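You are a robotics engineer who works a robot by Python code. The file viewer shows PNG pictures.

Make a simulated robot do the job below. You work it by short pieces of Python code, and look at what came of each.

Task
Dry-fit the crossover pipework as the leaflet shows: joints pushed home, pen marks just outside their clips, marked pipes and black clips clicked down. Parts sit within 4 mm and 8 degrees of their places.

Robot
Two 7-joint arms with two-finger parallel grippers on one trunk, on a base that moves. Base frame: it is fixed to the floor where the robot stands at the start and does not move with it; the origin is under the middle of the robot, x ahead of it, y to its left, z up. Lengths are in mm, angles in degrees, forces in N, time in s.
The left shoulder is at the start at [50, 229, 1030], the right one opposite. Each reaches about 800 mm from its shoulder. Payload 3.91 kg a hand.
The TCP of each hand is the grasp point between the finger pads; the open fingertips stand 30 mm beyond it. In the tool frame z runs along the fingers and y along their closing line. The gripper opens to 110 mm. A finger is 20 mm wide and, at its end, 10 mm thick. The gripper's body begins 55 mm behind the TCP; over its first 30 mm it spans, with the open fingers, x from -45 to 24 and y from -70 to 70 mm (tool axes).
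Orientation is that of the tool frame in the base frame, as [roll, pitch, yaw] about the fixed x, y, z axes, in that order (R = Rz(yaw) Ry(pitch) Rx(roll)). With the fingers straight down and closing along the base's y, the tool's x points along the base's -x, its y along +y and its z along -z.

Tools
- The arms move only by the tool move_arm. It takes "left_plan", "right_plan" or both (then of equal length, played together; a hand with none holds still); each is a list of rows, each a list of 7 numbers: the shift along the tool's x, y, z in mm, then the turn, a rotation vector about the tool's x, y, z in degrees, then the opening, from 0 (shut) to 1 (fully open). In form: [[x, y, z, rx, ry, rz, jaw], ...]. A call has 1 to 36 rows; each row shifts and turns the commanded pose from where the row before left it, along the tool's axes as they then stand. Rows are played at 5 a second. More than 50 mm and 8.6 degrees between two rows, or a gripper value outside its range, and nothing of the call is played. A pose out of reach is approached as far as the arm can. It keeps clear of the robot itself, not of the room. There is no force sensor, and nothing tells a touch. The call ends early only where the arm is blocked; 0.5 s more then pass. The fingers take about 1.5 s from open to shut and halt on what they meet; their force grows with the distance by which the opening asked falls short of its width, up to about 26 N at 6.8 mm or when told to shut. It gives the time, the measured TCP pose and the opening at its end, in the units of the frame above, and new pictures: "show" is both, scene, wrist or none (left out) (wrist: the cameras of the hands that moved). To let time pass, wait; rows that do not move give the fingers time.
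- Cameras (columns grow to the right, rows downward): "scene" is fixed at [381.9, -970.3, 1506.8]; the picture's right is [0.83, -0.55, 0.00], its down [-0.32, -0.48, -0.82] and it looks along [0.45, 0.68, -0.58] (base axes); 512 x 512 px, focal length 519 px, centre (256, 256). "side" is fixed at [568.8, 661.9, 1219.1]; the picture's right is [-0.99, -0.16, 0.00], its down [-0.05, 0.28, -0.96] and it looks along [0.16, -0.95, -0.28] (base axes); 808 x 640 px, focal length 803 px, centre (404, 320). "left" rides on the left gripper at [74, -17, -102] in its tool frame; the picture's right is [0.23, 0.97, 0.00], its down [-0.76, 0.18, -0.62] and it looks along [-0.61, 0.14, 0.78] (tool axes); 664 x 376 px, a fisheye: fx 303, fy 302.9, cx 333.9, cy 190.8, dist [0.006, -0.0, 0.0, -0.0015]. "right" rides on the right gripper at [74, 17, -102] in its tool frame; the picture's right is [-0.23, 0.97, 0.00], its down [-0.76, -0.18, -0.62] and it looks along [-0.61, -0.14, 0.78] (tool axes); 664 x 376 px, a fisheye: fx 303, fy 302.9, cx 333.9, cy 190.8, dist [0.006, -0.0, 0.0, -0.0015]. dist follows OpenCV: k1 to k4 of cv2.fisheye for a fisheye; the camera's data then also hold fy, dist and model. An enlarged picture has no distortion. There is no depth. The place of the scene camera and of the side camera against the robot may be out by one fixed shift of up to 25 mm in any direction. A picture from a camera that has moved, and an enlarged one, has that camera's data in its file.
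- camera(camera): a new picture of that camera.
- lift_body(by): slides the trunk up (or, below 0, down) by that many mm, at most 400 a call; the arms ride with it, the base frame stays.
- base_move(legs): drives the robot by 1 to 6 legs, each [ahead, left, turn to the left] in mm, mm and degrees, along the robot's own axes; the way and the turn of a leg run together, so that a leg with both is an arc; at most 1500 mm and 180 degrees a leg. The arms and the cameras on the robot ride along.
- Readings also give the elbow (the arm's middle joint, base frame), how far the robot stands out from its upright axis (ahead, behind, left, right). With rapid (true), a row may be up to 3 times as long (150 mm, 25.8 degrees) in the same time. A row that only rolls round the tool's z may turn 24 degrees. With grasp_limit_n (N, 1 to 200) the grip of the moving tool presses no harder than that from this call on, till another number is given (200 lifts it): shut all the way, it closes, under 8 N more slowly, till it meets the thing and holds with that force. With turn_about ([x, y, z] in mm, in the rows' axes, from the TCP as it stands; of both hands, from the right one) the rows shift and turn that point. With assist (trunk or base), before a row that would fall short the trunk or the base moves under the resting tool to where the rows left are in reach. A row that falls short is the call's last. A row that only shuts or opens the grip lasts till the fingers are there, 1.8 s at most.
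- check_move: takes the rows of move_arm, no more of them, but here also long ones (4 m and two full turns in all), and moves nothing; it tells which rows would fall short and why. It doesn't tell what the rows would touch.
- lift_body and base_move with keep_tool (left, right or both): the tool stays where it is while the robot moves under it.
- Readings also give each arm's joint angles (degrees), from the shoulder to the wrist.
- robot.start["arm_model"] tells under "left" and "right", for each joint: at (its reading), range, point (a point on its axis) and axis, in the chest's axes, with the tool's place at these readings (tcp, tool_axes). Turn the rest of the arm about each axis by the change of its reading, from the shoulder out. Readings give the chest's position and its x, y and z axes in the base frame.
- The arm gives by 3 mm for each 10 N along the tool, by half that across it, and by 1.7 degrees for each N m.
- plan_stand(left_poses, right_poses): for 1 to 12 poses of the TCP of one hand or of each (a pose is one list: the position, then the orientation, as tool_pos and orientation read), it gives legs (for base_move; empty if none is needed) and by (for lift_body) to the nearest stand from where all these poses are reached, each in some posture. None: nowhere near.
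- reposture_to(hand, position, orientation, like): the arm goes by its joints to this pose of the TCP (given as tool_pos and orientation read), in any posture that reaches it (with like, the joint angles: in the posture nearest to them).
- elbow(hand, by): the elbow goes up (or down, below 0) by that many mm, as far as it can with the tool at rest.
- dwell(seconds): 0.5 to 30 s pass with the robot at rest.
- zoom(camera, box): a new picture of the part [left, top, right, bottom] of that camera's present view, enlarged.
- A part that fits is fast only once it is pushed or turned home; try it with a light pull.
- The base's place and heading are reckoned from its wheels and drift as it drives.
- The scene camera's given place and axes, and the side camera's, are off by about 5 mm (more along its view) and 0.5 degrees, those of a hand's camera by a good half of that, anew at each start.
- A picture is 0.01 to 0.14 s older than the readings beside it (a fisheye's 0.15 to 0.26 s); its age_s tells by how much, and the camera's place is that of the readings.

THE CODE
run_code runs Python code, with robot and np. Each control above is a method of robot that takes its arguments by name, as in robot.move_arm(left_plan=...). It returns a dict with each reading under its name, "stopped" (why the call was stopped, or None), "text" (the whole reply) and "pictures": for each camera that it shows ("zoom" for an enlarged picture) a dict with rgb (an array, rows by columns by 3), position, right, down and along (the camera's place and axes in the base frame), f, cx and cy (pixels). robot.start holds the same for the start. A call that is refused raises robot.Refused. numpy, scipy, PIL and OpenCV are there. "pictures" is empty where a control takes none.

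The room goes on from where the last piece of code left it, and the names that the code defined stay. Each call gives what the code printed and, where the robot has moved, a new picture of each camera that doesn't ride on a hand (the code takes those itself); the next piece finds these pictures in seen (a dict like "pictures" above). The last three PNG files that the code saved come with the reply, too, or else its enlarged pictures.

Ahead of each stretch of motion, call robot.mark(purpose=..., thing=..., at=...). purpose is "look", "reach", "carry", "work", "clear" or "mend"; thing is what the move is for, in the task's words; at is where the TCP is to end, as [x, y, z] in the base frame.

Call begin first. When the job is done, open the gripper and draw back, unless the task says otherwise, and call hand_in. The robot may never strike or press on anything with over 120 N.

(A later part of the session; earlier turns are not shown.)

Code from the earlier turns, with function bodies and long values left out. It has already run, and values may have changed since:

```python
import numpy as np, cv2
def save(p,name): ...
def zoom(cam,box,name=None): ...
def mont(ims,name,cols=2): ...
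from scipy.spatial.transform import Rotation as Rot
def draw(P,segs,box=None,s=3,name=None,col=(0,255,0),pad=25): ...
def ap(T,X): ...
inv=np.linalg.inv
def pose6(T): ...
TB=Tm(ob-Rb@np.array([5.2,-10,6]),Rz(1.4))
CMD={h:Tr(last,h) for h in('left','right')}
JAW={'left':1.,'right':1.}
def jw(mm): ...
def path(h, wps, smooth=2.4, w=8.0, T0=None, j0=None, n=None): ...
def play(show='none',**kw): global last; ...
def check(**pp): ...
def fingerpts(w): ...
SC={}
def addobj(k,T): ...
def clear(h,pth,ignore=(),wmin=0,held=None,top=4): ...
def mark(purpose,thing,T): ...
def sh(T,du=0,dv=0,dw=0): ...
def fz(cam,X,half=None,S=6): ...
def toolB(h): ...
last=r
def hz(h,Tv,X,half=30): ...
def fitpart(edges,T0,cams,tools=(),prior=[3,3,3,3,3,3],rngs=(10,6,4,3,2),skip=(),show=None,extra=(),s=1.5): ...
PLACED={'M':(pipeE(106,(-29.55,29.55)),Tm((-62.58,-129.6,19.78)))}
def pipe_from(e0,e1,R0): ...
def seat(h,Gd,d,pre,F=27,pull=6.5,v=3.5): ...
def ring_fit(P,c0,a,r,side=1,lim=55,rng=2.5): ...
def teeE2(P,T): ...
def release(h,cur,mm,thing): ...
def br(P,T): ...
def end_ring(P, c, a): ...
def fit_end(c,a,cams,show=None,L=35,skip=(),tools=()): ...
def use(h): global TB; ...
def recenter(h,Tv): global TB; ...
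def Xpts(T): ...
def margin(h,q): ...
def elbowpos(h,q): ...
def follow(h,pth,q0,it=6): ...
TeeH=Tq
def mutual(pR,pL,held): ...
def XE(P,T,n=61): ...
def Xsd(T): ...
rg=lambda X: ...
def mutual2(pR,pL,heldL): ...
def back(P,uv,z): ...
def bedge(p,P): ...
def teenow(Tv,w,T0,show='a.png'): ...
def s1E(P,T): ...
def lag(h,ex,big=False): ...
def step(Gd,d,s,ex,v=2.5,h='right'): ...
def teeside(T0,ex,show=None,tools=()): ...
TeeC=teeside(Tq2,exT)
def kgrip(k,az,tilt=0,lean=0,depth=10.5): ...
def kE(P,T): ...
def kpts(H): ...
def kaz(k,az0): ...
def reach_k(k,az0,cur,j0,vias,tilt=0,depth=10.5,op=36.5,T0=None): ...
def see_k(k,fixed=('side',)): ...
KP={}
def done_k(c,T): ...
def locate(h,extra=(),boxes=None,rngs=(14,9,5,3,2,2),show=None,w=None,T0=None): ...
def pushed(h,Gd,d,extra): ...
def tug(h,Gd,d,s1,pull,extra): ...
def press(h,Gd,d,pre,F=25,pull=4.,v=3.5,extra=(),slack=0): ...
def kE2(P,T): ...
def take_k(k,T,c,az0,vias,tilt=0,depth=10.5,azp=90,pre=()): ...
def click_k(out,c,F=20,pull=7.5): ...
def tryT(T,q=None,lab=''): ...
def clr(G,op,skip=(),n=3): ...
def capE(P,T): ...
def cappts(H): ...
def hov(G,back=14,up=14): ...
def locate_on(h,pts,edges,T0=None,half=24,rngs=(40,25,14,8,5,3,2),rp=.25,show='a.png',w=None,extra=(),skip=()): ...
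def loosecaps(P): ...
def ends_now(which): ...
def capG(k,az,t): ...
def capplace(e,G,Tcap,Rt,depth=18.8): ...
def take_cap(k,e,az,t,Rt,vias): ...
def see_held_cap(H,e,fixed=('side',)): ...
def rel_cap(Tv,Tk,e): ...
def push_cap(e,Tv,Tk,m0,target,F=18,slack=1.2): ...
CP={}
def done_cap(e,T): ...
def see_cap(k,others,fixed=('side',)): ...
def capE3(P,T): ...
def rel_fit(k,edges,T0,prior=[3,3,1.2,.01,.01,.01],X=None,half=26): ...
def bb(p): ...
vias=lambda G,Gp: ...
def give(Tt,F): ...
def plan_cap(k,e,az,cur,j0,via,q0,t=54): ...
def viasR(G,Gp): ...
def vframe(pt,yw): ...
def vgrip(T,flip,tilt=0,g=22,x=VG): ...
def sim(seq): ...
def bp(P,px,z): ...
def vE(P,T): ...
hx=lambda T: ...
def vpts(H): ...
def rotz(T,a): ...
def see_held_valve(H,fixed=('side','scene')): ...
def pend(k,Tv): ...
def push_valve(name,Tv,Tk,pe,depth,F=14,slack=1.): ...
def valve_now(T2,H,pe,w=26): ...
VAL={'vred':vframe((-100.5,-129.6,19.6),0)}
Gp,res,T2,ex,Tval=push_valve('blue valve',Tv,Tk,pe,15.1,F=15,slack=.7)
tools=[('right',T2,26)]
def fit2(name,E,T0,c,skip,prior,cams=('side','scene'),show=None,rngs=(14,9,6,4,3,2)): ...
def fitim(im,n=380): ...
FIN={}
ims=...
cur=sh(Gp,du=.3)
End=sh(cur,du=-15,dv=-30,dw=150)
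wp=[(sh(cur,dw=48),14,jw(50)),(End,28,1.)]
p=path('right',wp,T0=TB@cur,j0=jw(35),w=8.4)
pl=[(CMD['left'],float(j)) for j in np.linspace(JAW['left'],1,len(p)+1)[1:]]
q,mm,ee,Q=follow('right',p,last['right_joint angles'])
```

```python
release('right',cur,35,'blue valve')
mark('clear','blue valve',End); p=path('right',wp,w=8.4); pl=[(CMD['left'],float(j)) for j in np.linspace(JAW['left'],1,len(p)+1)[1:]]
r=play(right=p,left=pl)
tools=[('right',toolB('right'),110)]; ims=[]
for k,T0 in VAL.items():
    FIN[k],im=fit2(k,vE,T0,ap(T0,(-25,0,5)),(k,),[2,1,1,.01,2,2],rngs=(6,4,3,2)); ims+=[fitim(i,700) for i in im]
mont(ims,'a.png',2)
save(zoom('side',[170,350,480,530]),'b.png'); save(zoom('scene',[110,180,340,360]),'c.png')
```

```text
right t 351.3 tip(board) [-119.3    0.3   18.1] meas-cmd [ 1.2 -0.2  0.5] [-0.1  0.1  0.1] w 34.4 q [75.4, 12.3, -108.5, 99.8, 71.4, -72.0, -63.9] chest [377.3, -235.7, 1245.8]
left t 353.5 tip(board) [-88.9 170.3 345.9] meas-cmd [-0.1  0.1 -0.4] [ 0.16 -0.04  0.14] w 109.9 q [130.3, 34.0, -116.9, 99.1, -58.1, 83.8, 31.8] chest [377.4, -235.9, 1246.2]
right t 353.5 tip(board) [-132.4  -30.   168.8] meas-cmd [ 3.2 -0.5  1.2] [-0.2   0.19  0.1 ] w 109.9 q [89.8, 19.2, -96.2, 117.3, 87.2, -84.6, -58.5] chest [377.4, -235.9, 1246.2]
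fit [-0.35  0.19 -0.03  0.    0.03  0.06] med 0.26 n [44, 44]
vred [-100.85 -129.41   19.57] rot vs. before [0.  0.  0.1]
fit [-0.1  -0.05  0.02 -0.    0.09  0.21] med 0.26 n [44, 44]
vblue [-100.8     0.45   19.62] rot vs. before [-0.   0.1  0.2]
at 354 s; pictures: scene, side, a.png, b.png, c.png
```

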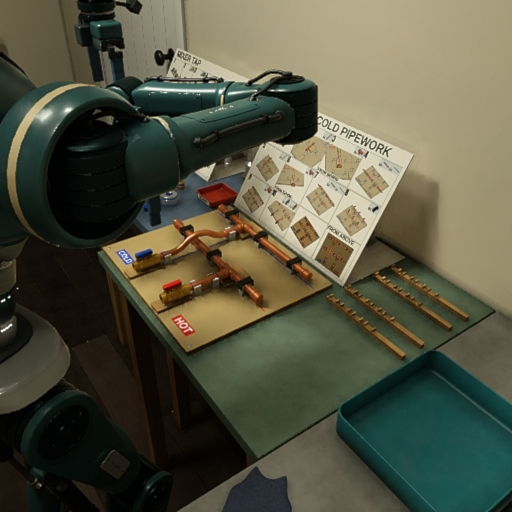

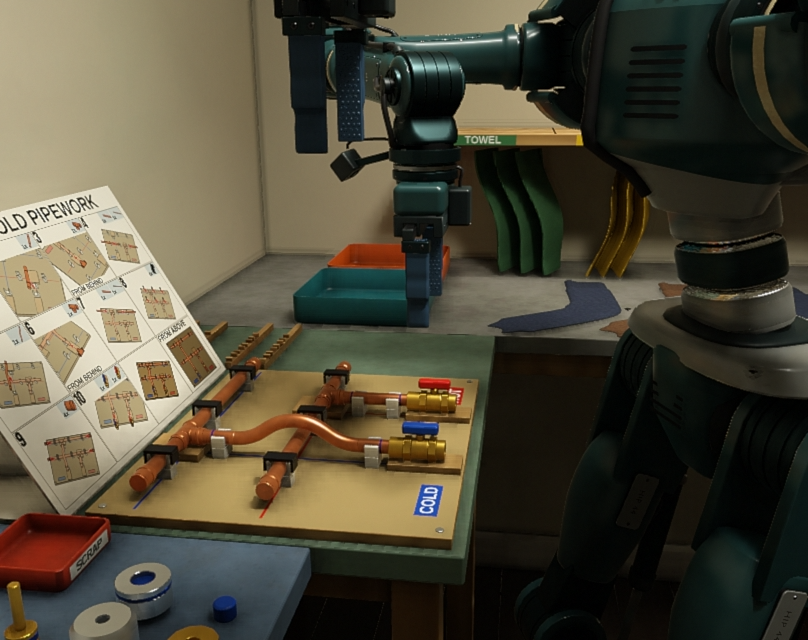

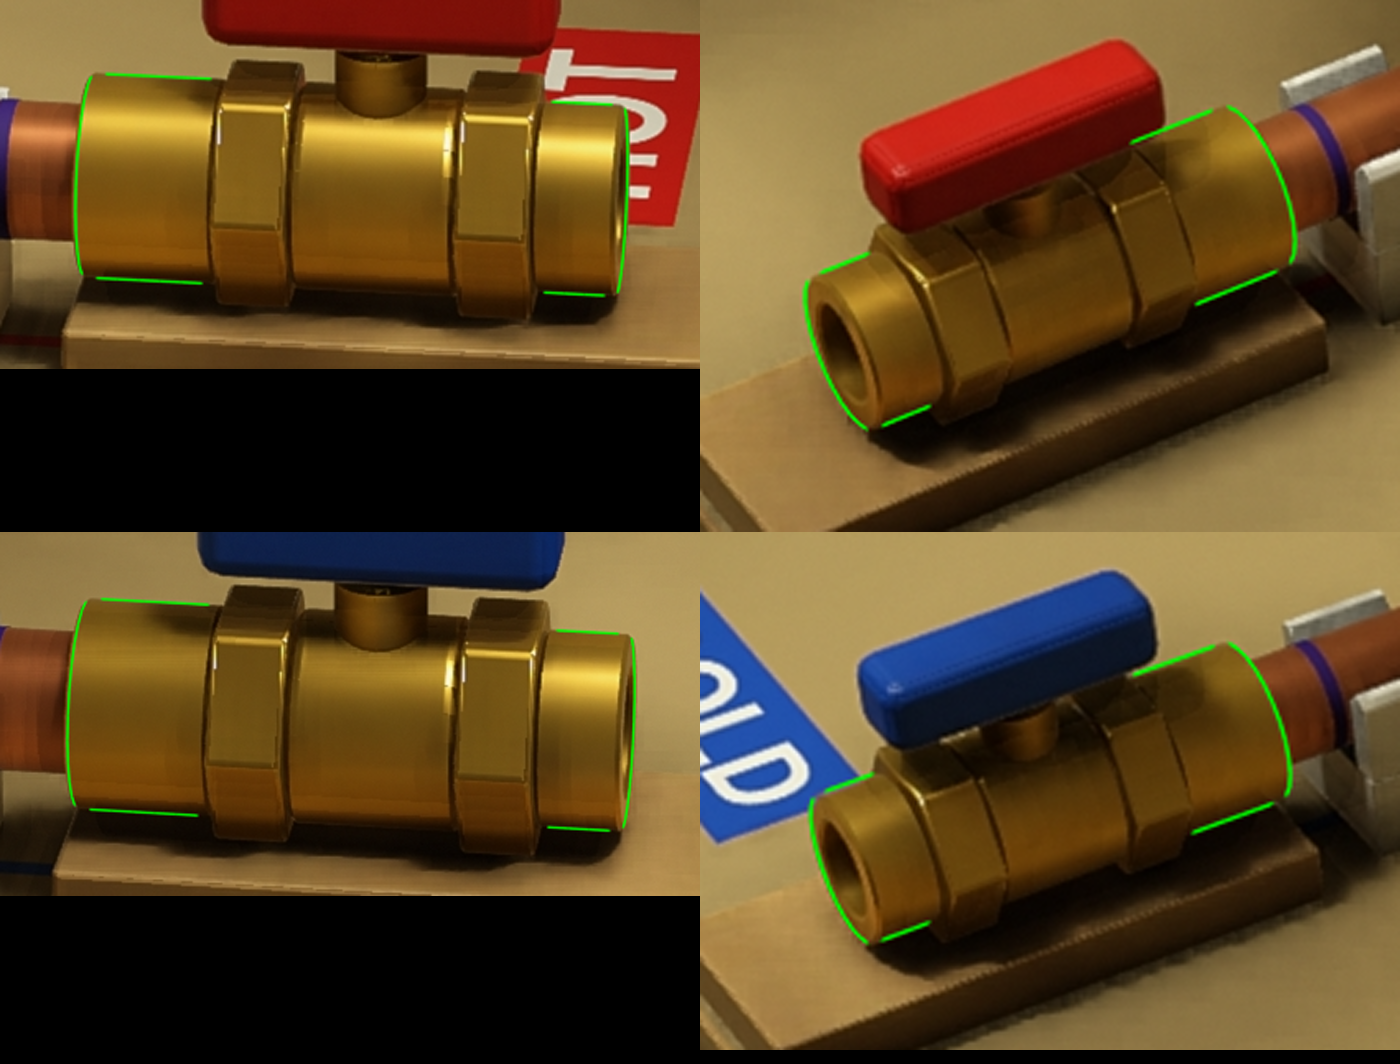

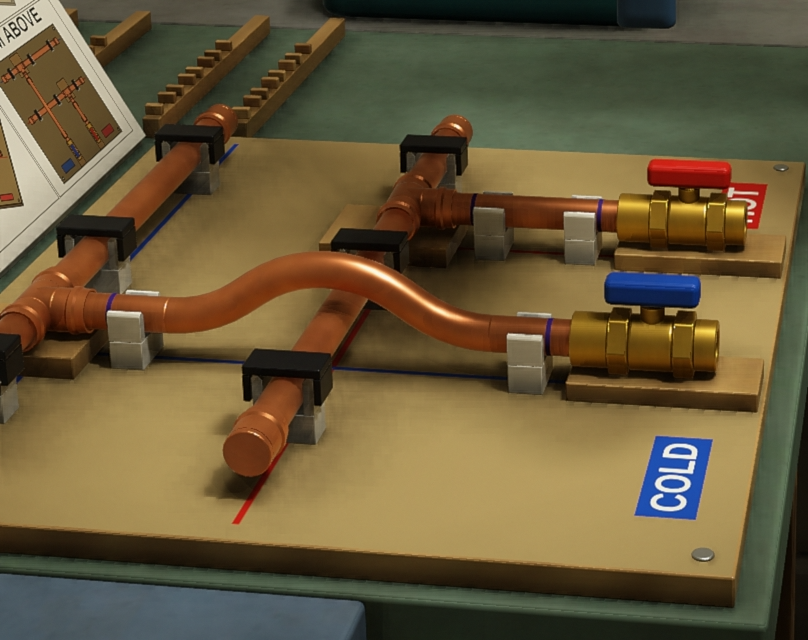

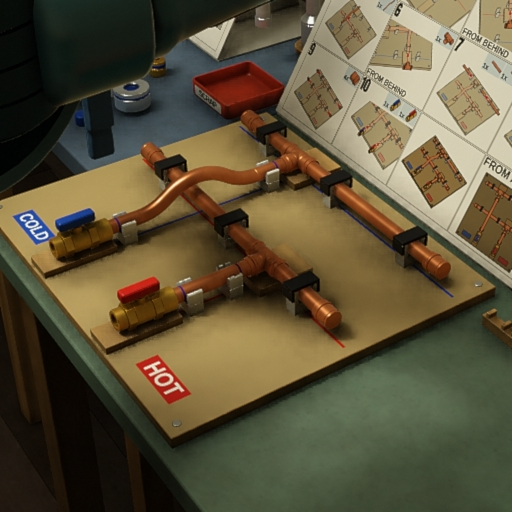

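```python
for k in('M','X'):
    f,T0=PLACED[k]; c=T0[:3,3]
    cs=[fz(n,c,half=135 if k=='X' else 70) for n in('side','scene')]
    T=fitpart(f,T0,cs,tools,skip=(k,),prior=[1,1,1,3,1,1],rngs=(4,3,2),extra=[SC['vred'],SC['vblue'],SC['teeH'],SC['teeC']]); print(k,np.array(pose6(T)),'before',np.array(pose6(T0)))
ims=[]
for c in[(-91.8,.8,20),(91.8,.8,20),(-91.8,-129.6,20),(-33,-129.6,20)]:
    ims.append(fitim(hz('right',toolB('right'),c,28)['rgb'],500))
mont(ims,'a.png',4)
P=robot.camera(camera='right')['pictures']['right']; save({'rgb':cv2.resize(P['rgb'],None,fx=2,fy=2,interpolation=cv2.INTER_CUBIC)},'b.png')
```

```text
fit [ 0.02  0.01 -0.01  0.   -0.04  0.06] med 0.24 n [58, 58]
M [ -62.6 -129.6   19.8    0.    -0.     0.1] before [ -62.6 -129.6   19.8    0.     0.     0. ]
fit [ 0.08 -0.05 -0.06 -0.35  0.   -0.02] med 0.29 n [121, 123]
X [  0.2   0.7  19.8   0.    0.  180. ] before [   0.1    0.8   19.9   -0.3    0.  -180. ]
at 354 s; pictures: a.png, b.png
```

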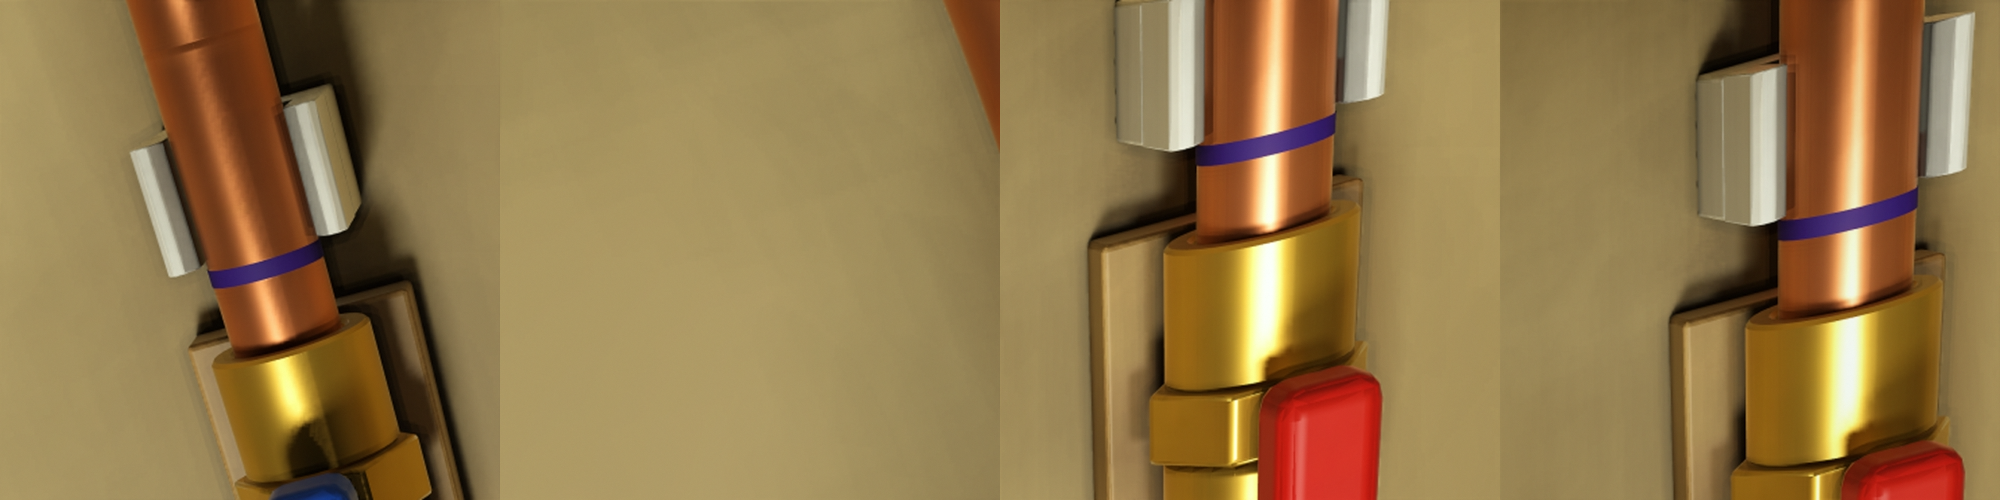

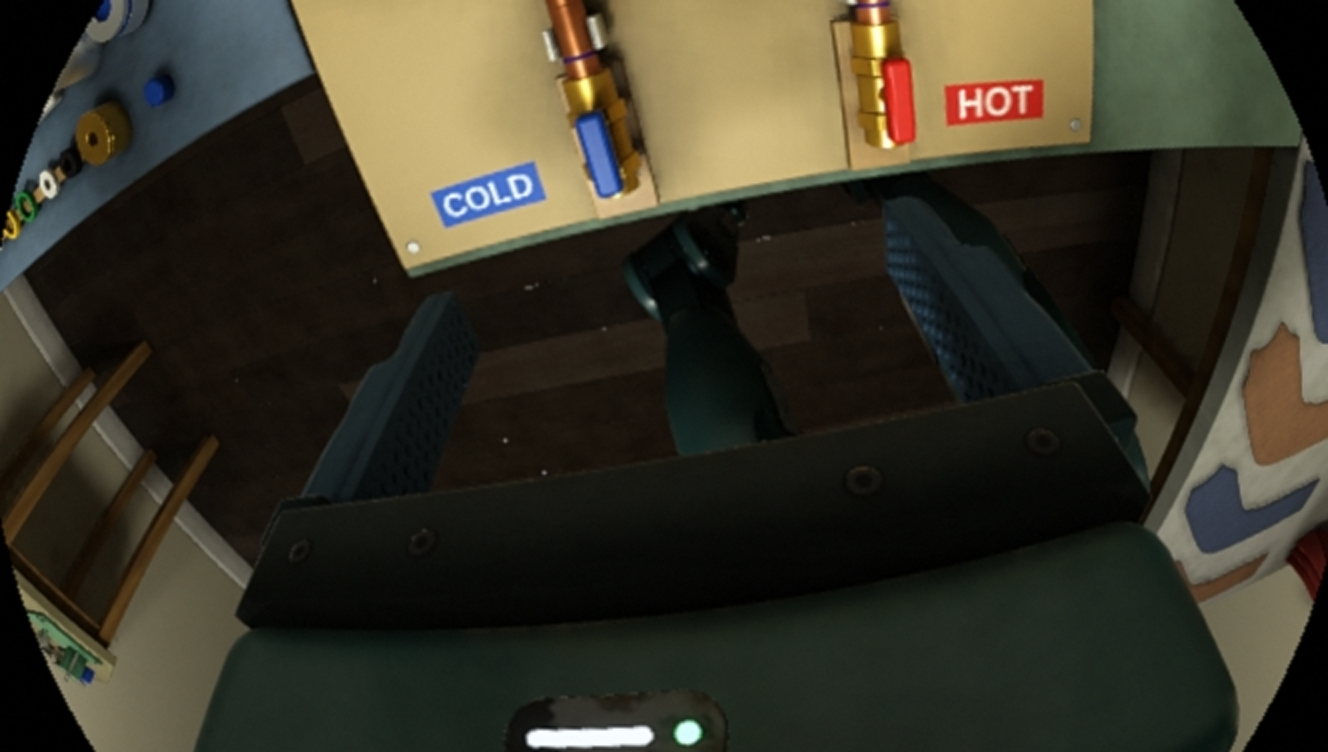

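Request:
hand_in()

```text
Handed in.
```

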